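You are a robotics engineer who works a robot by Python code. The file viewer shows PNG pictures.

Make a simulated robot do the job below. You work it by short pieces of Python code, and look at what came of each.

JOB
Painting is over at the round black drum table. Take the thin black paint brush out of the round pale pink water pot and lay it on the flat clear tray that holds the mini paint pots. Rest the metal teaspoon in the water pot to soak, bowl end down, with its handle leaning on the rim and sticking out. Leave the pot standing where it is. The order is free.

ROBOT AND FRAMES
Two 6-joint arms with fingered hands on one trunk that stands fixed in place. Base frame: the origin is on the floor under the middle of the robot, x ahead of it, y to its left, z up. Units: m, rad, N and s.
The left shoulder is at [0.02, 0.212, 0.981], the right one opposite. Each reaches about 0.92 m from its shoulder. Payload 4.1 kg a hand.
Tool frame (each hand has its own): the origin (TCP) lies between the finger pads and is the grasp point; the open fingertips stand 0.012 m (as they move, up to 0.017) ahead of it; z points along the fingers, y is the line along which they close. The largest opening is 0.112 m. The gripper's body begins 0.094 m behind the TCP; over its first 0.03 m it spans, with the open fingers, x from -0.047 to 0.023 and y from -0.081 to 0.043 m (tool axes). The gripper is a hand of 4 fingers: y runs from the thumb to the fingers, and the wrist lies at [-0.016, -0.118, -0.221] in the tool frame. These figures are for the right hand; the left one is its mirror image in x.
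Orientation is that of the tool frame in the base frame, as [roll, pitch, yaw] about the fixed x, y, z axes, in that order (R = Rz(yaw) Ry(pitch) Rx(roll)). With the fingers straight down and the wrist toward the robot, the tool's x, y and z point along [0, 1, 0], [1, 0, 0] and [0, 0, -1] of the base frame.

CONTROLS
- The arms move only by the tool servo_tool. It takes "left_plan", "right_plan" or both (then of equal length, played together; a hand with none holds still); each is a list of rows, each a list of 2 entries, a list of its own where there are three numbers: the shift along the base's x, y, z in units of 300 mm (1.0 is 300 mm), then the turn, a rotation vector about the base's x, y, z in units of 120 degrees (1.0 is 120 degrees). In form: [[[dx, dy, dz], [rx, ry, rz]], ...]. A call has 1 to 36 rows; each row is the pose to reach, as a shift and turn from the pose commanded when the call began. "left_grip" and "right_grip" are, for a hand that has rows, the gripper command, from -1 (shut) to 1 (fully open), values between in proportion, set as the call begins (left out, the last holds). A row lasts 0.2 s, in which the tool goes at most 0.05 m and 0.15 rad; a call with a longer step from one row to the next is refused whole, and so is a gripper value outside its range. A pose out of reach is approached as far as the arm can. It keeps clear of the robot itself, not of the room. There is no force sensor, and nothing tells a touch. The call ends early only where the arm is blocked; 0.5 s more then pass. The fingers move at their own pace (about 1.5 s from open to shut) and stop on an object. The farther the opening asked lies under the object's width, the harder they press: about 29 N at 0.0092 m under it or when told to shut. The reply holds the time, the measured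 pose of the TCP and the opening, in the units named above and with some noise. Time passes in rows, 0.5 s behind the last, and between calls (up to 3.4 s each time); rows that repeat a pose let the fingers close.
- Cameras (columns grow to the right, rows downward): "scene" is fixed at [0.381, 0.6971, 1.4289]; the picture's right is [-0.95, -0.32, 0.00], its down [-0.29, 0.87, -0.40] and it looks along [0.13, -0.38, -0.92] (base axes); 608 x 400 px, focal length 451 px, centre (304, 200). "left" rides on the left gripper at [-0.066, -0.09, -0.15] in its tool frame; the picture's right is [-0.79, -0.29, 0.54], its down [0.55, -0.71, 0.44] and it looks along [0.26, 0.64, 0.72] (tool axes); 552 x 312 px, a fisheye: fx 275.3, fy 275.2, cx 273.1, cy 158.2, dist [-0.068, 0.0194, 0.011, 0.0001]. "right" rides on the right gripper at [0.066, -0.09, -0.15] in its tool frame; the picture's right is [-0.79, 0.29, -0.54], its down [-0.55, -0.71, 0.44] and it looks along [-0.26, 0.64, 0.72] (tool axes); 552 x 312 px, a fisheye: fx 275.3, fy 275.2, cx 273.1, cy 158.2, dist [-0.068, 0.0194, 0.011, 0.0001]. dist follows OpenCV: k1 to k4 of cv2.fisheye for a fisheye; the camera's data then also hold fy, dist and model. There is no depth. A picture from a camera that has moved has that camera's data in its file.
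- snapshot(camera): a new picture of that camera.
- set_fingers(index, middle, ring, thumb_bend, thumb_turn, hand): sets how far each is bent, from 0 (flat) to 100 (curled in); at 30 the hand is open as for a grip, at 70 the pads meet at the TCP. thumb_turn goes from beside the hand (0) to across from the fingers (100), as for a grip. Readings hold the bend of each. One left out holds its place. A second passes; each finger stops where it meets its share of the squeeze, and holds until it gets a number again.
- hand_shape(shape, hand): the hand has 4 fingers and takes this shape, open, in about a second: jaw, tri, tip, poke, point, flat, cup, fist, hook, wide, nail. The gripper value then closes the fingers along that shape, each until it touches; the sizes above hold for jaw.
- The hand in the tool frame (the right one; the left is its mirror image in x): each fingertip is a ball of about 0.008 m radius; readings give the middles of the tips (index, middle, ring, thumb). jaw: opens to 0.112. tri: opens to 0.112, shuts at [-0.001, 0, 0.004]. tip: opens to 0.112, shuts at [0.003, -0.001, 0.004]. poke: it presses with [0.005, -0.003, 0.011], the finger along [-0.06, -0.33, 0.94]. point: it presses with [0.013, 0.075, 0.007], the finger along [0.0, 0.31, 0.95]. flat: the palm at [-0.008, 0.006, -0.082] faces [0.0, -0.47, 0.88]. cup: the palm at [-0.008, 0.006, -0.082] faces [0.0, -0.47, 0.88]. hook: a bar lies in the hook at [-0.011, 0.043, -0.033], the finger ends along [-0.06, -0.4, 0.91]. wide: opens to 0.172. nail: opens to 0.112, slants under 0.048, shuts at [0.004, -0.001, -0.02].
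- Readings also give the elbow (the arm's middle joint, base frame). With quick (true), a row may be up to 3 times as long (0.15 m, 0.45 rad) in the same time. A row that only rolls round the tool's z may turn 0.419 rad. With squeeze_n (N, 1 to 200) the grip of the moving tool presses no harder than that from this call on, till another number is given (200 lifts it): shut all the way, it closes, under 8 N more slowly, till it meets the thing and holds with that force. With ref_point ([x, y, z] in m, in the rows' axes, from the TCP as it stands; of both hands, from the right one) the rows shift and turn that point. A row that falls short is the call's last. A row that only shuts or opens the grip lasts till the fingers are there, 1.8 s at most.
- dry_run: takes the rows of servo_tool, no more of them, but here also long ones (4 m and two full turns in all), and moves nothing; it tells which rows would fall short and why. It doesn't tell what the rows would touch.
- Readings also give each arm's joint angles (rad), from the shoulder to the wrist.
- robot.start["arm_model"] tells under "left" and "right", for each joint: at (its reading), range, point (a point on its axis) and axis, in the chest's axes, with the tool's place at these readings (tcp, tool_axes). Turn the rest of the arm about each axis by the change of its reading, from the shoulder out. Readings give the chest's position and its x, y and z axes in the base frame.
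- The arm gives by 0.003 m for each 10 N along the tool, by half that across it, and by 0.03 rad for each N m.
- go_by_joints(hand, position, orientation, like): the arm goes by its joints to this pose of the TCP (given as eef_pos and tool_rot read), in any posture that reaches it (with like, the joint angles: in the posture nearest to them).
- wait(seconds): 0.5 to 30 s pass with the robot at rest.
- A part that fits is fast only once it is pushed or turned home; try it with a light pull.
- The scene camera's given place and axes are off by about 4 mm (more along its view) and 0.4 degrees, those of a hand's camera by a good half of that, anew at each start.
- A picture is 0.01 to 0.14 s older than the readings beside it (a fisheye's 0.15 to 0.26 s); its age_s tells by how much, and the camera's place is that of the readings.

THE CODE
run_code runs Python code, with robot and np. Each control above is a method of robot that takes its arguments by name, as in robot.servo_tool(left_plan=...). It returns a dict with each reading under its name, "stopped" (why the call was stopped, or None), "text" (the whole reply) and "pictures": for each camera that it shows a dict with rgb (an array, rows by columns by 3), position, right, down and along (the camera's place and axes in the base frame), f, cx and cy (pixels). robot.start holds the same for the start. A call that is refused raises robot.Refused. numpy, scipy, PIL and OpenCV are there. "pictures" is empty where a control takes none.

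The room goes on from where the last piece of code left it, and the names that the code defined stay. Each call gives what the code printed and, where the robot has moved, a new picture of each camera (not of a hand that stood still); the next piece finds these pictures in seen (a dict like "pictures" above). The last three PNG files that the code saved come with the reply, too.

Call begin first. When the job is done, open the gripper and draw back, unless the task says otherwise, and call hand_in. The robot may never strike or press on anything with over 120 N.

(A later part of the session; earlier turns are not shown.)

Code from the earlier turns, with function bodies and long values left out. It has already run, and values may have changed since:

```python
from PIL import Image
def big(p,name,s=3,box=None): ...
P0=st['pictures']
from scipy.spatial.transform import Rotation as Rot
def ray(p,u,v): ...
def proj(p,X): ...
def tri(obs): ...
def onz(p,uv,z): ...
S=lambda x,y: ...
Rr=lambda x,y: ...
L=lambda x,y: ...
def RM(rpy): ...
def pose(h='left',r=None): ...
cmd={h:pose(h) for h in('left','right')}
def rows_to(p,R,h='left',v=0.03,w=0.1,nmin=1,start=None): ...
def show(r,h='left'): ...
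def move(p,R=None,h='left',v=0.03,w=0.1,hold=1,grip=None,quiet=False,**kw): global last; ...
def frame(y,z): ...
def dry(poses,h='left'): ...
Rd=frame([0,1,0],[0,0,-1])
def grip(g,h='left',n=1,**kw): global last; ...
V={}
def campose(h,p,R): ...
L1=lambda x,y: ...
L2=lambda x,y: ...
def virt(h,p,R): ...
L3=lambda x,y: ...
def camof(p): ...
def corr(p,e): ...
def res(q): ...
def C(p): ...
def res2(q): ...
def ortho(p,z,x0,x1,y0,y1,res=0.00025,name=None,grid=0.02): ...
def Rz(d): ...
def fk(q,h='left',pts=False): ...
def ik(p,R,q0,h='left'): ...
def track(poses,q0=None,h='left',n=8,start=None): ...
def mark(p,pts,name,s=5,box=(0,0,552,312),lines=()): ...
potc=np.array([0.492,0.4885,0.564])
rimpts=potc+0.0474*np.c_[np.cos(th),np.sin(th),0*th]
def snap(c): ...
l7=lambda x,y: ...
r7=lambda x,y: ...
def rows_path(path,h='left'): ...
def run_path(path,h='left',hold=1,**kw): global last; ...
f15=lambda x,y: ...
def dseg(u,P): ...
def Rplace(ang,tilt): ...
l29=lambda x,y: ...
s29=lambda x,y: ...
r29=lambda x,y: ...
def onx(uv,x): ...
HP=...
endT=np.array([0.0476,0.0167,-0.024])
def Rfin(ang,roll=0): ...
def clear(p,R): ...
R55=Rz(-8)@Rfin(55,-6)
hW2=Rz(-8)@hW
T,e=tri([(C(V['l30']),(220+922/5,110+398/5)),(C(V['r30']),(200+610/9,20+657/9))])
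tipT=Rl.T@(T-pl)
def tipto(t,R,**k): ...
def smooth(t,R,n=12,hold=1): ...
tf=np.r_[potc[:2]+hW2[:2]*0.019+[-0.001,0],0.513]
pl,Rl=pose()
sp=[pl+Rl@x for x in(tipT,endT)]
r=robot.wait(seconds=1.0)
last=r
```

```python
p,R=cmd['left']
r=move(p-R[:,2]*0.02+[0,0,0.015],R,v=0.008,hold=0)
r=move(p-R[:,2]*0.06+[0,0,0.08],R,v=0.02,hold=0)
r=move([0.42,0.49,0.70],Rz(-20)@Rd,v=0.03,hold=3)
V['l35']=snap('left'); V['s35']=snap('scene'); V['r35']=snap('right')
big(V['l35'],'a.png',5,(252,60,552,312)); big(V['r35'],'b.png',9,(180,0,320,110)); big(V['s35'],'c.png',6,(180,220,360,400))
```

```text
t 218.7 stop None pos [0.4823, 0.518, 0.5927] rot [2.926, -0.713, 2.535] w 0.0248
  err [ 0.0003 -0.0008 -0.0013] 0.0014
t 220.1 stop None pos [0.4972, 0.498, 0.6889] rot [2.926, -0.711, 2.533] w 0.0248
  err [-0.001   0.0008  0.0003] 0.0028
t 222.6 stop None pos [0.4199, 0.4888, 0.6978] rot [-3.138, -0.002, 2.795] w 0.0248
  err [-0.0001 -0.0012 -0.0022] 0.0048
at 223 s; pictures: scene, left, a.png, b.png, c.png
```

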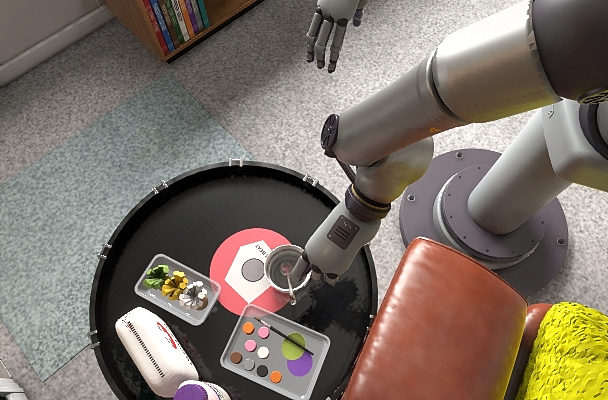

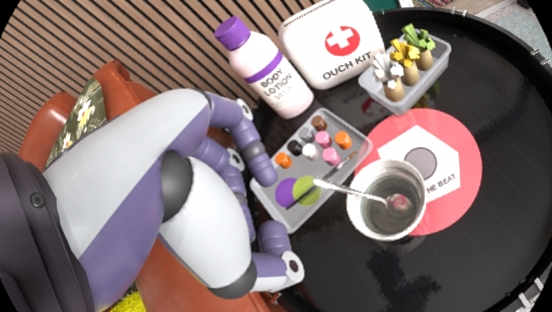

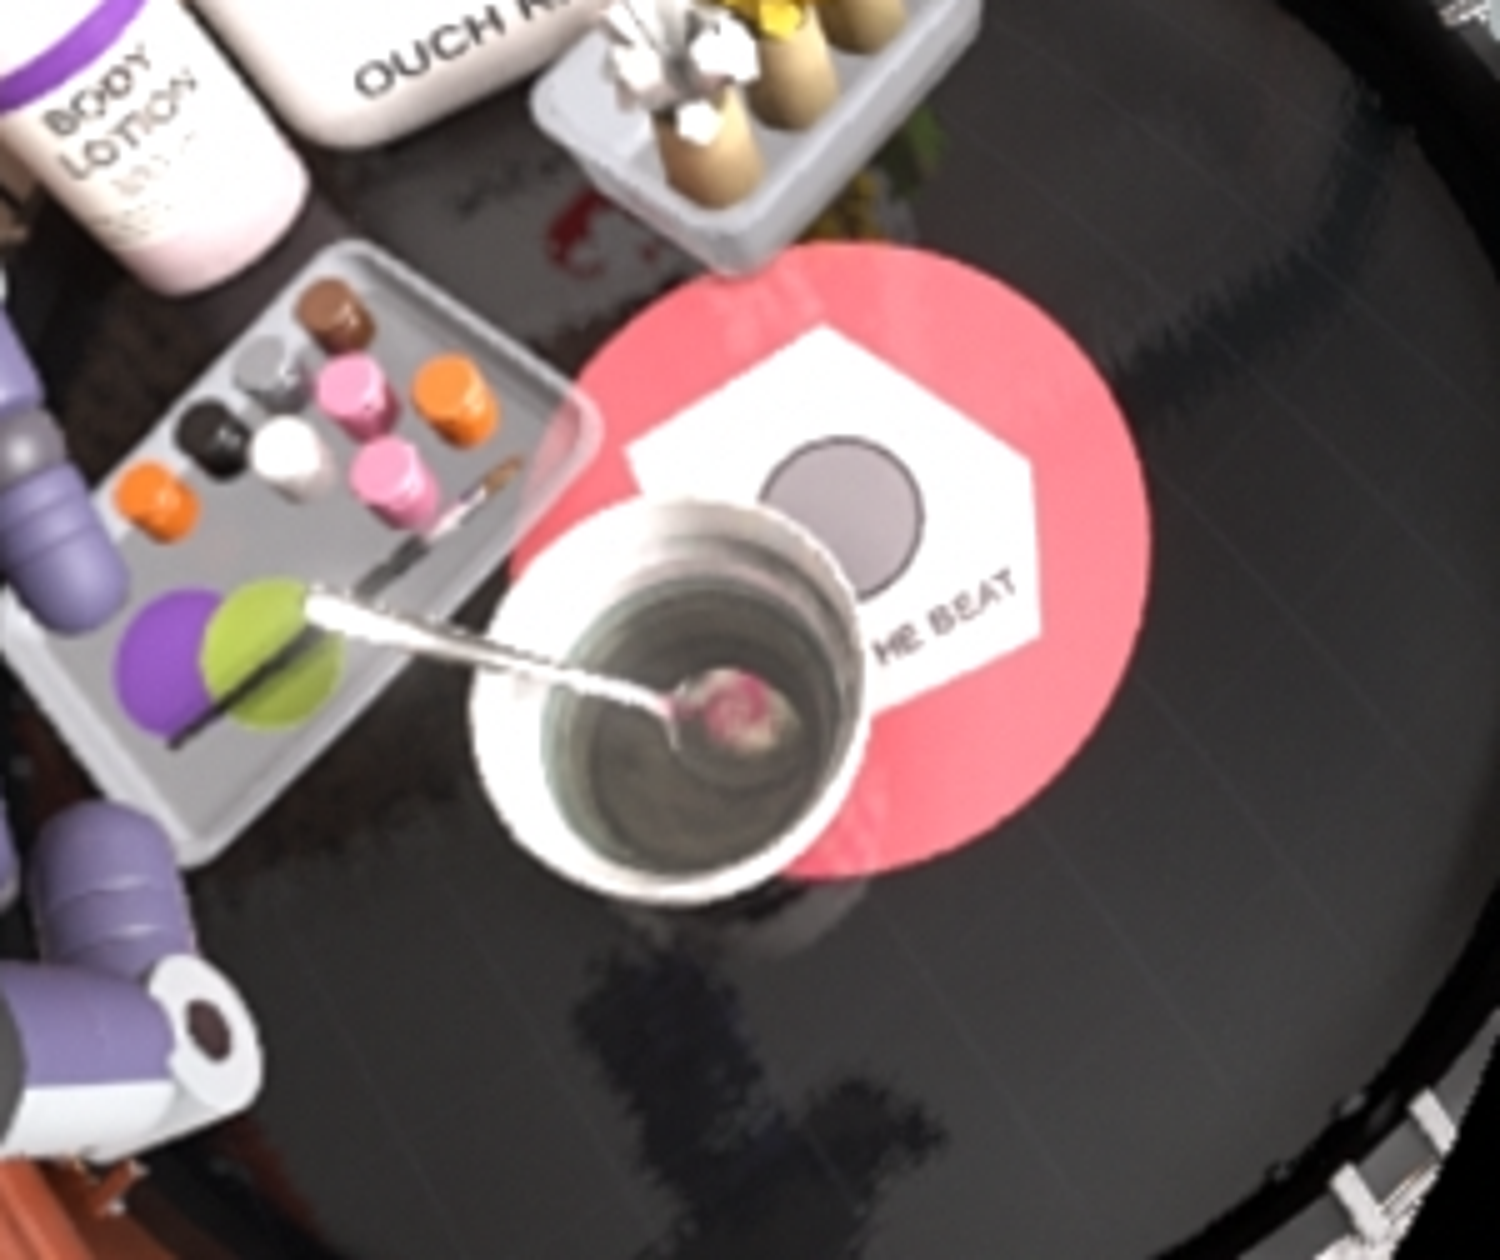

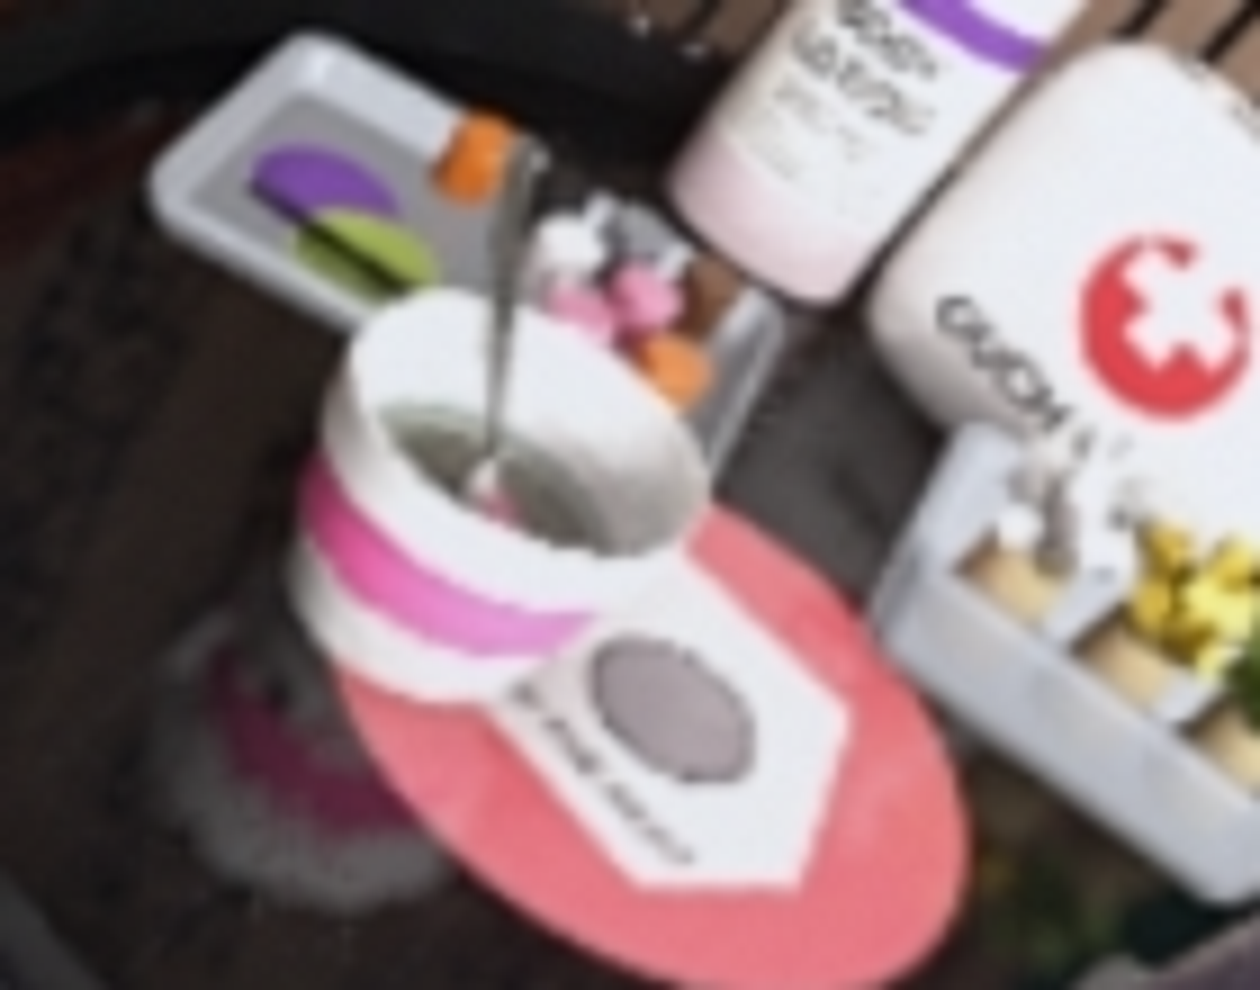

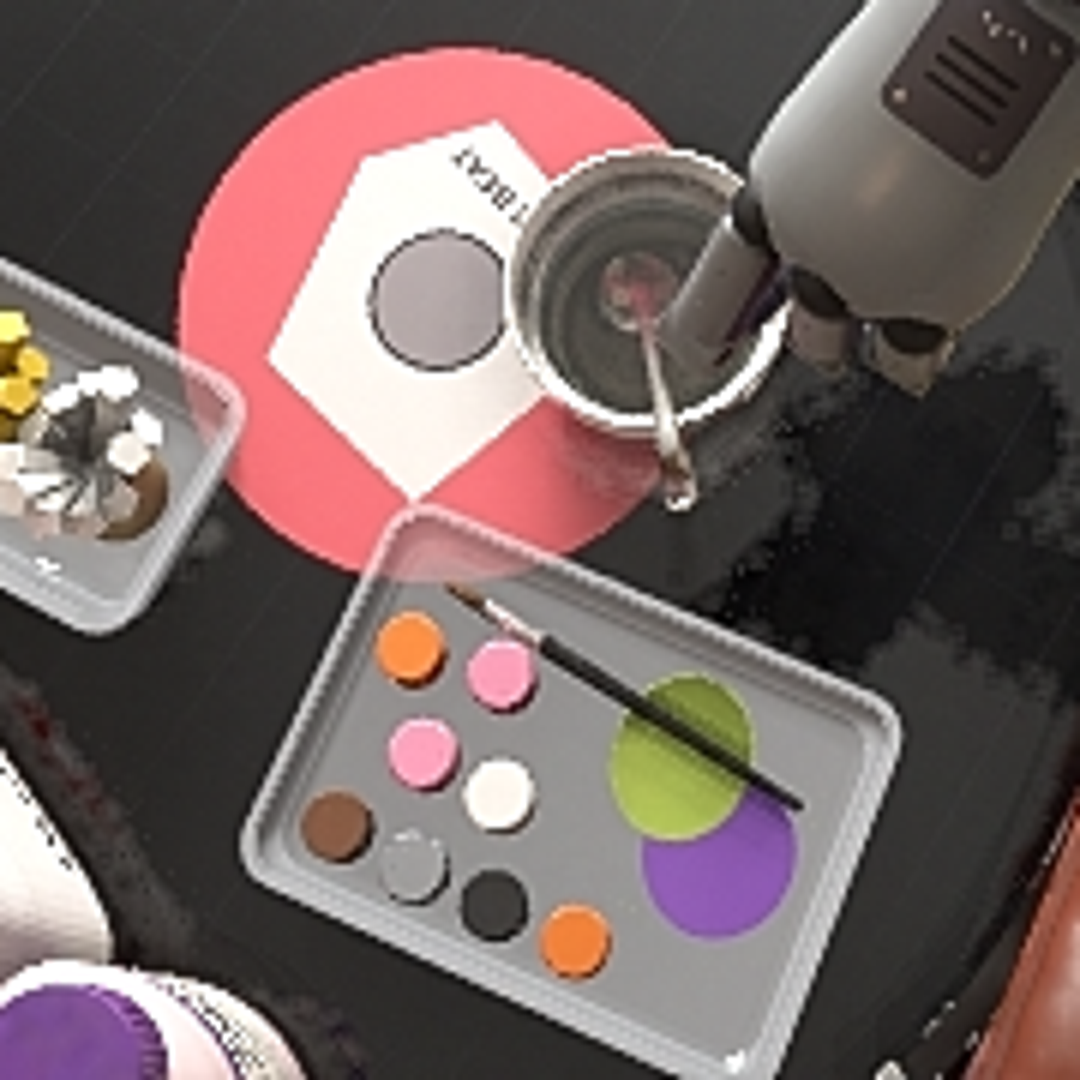

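```python
r=move([0.31,0.56,0.80],Rz(-40)@Rd,v=0.03,hold=1)
r=robot.hand_shape(shape='jaw',hand='left'); last=r
r=grip(1,n=3)
r=robot.wait(seconds=3); last=r
V['s36']=snap('scene'); V['l36']=snap('left')
a=P0['scene']['rgb']; b=V['s36']['rgb']
both=np.concatenate([a[150:400,80:400],b[150:400,80:400]],1)
Image.fromarray(both).resize((1600,625),Image.BICUBIC).save('a.png')
df=np.abs(a.astype(int)-b.astype(int)).max(2)[150:400,80:400]
Image.fromarray(np.clip(df*2,0,255).astype(np.uint8)).resize((960,750)).save('b.png')
big(V['l36'],'c.png',5,(270,0,552,240))
H,e=tri([(C(V['l35']),(252+305/5,60+603/5)),(C(V['s35']),(180+681/6,220+508/6)),(C(V['r35']),(180+530/9,140/9))]); print('handle end',H,e)
T,e=tri([(C(V['l35']),(252+803/5,60+735/5)),(C(V['s35']),(180+625/6,220+254/6))]); print('tip',T,e)
```

```text
t 226.4 stop None pos [0.3095, 0.5596, 0.7994] rot [3.14, 0.006, 2.443] w 0.0248
  err [-0.0005 -0.0004 -0.0006] 0.0062
1 w 0.1117 [30.0, 30.0, 30.0, 30.0, 97.0] [[-0.012, 0.0625, 0.004], [0.0104, 0.0632, 0.0037], [0.0344, 0.0628, 0.0008], [-0.001, -0.0643, 0.0013]]
handle end [0.454  0.5578 0.5965] [0.0026, 0.0005, 0.0025]
tip [0.5081 0.4683 0.515 ] [0.0006, 0.0006]
at 231 s; pictures: scene, left, a.png, b.png, c.png
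```

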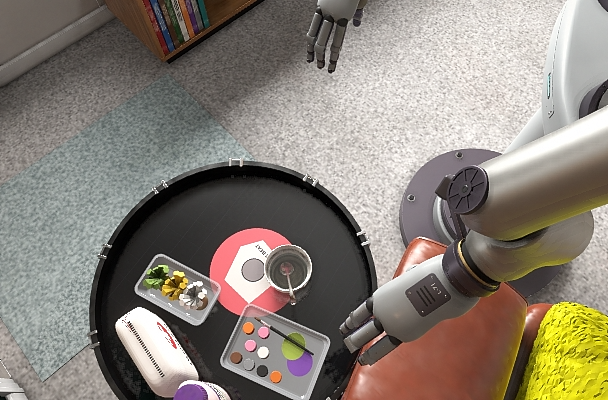

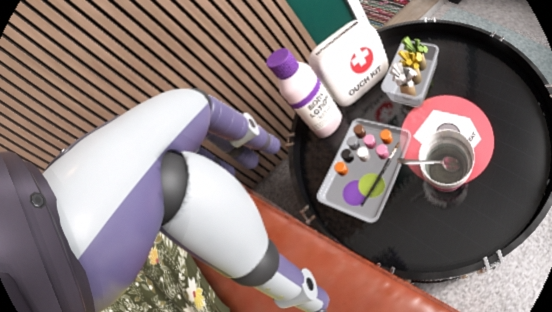

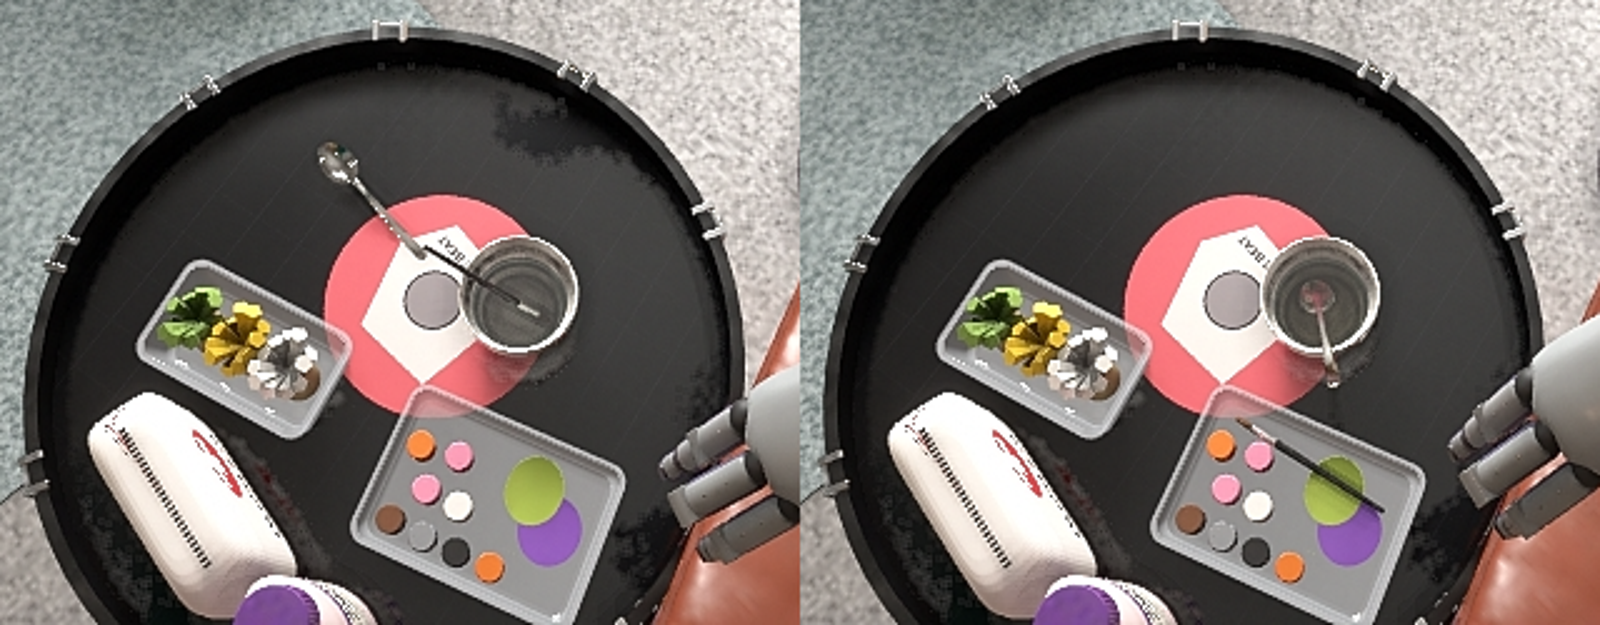

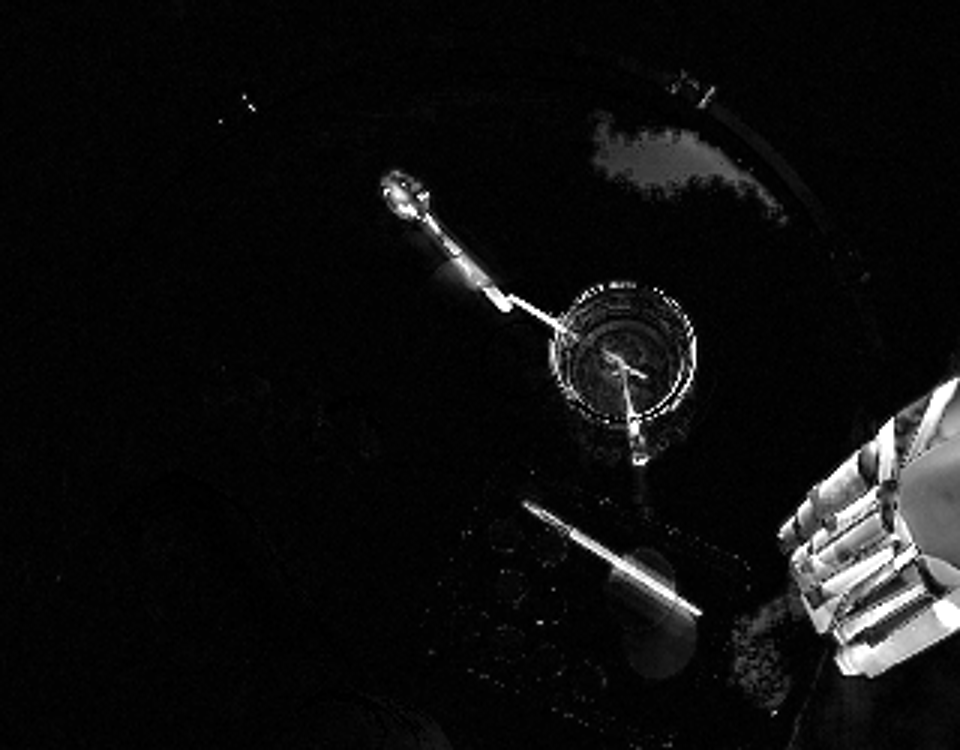

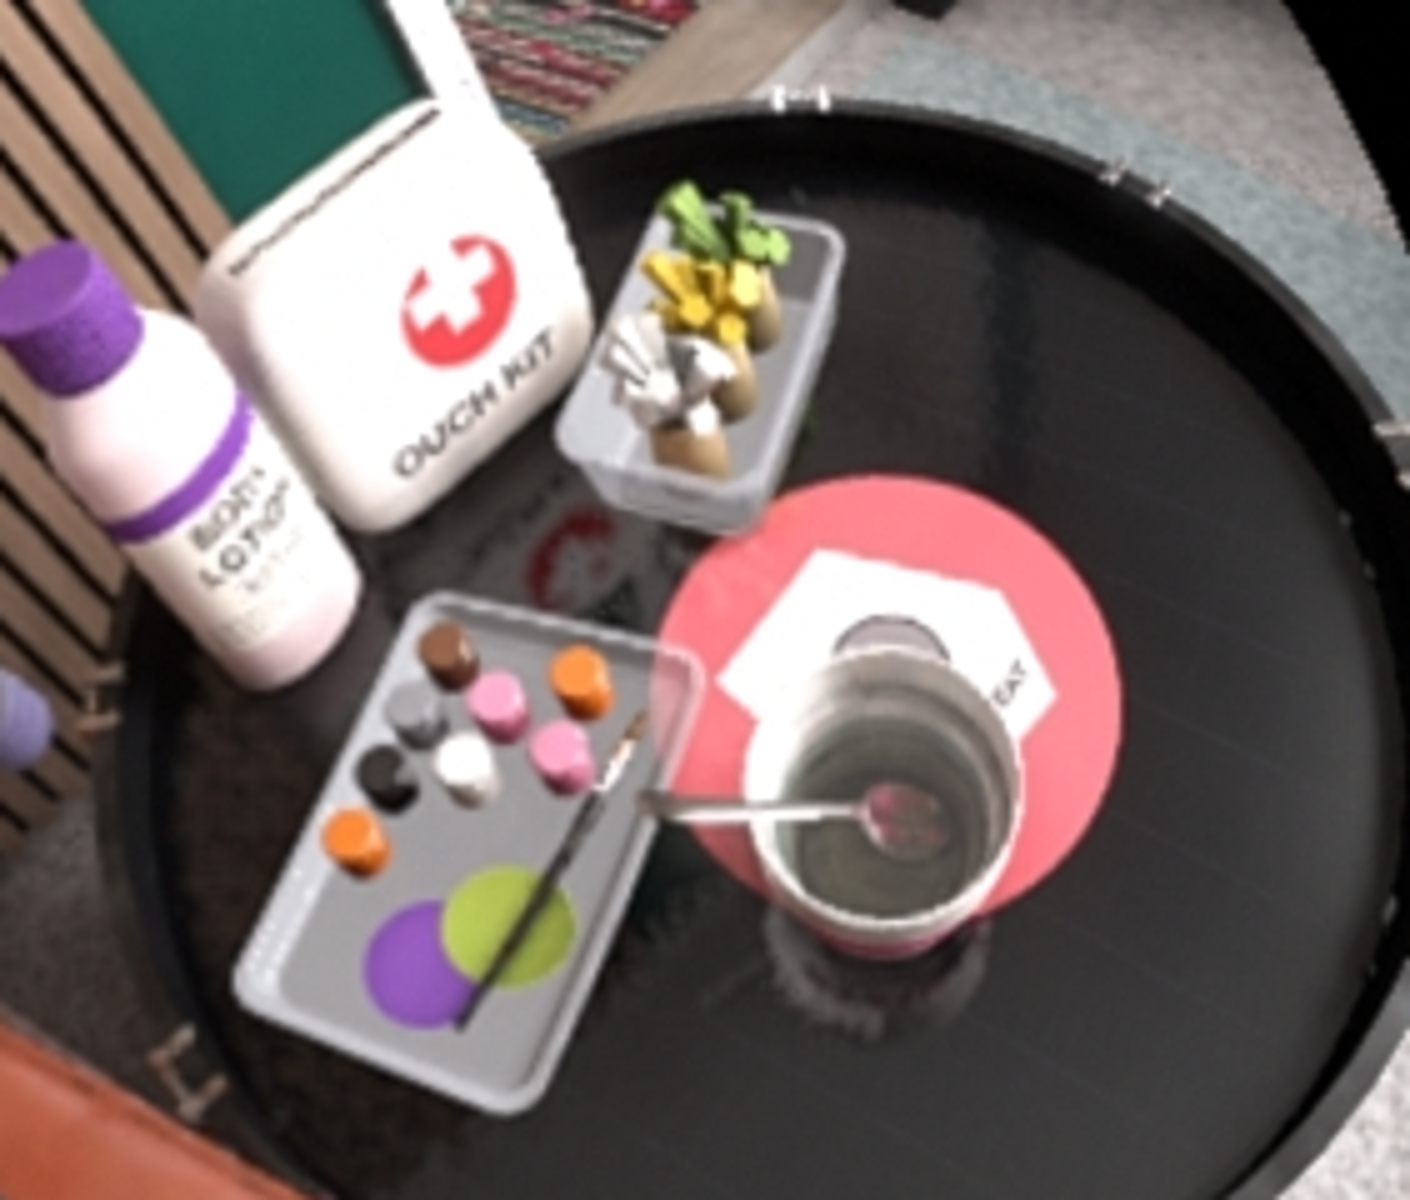

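Request:
hand_in()

```text
Handed in.
```

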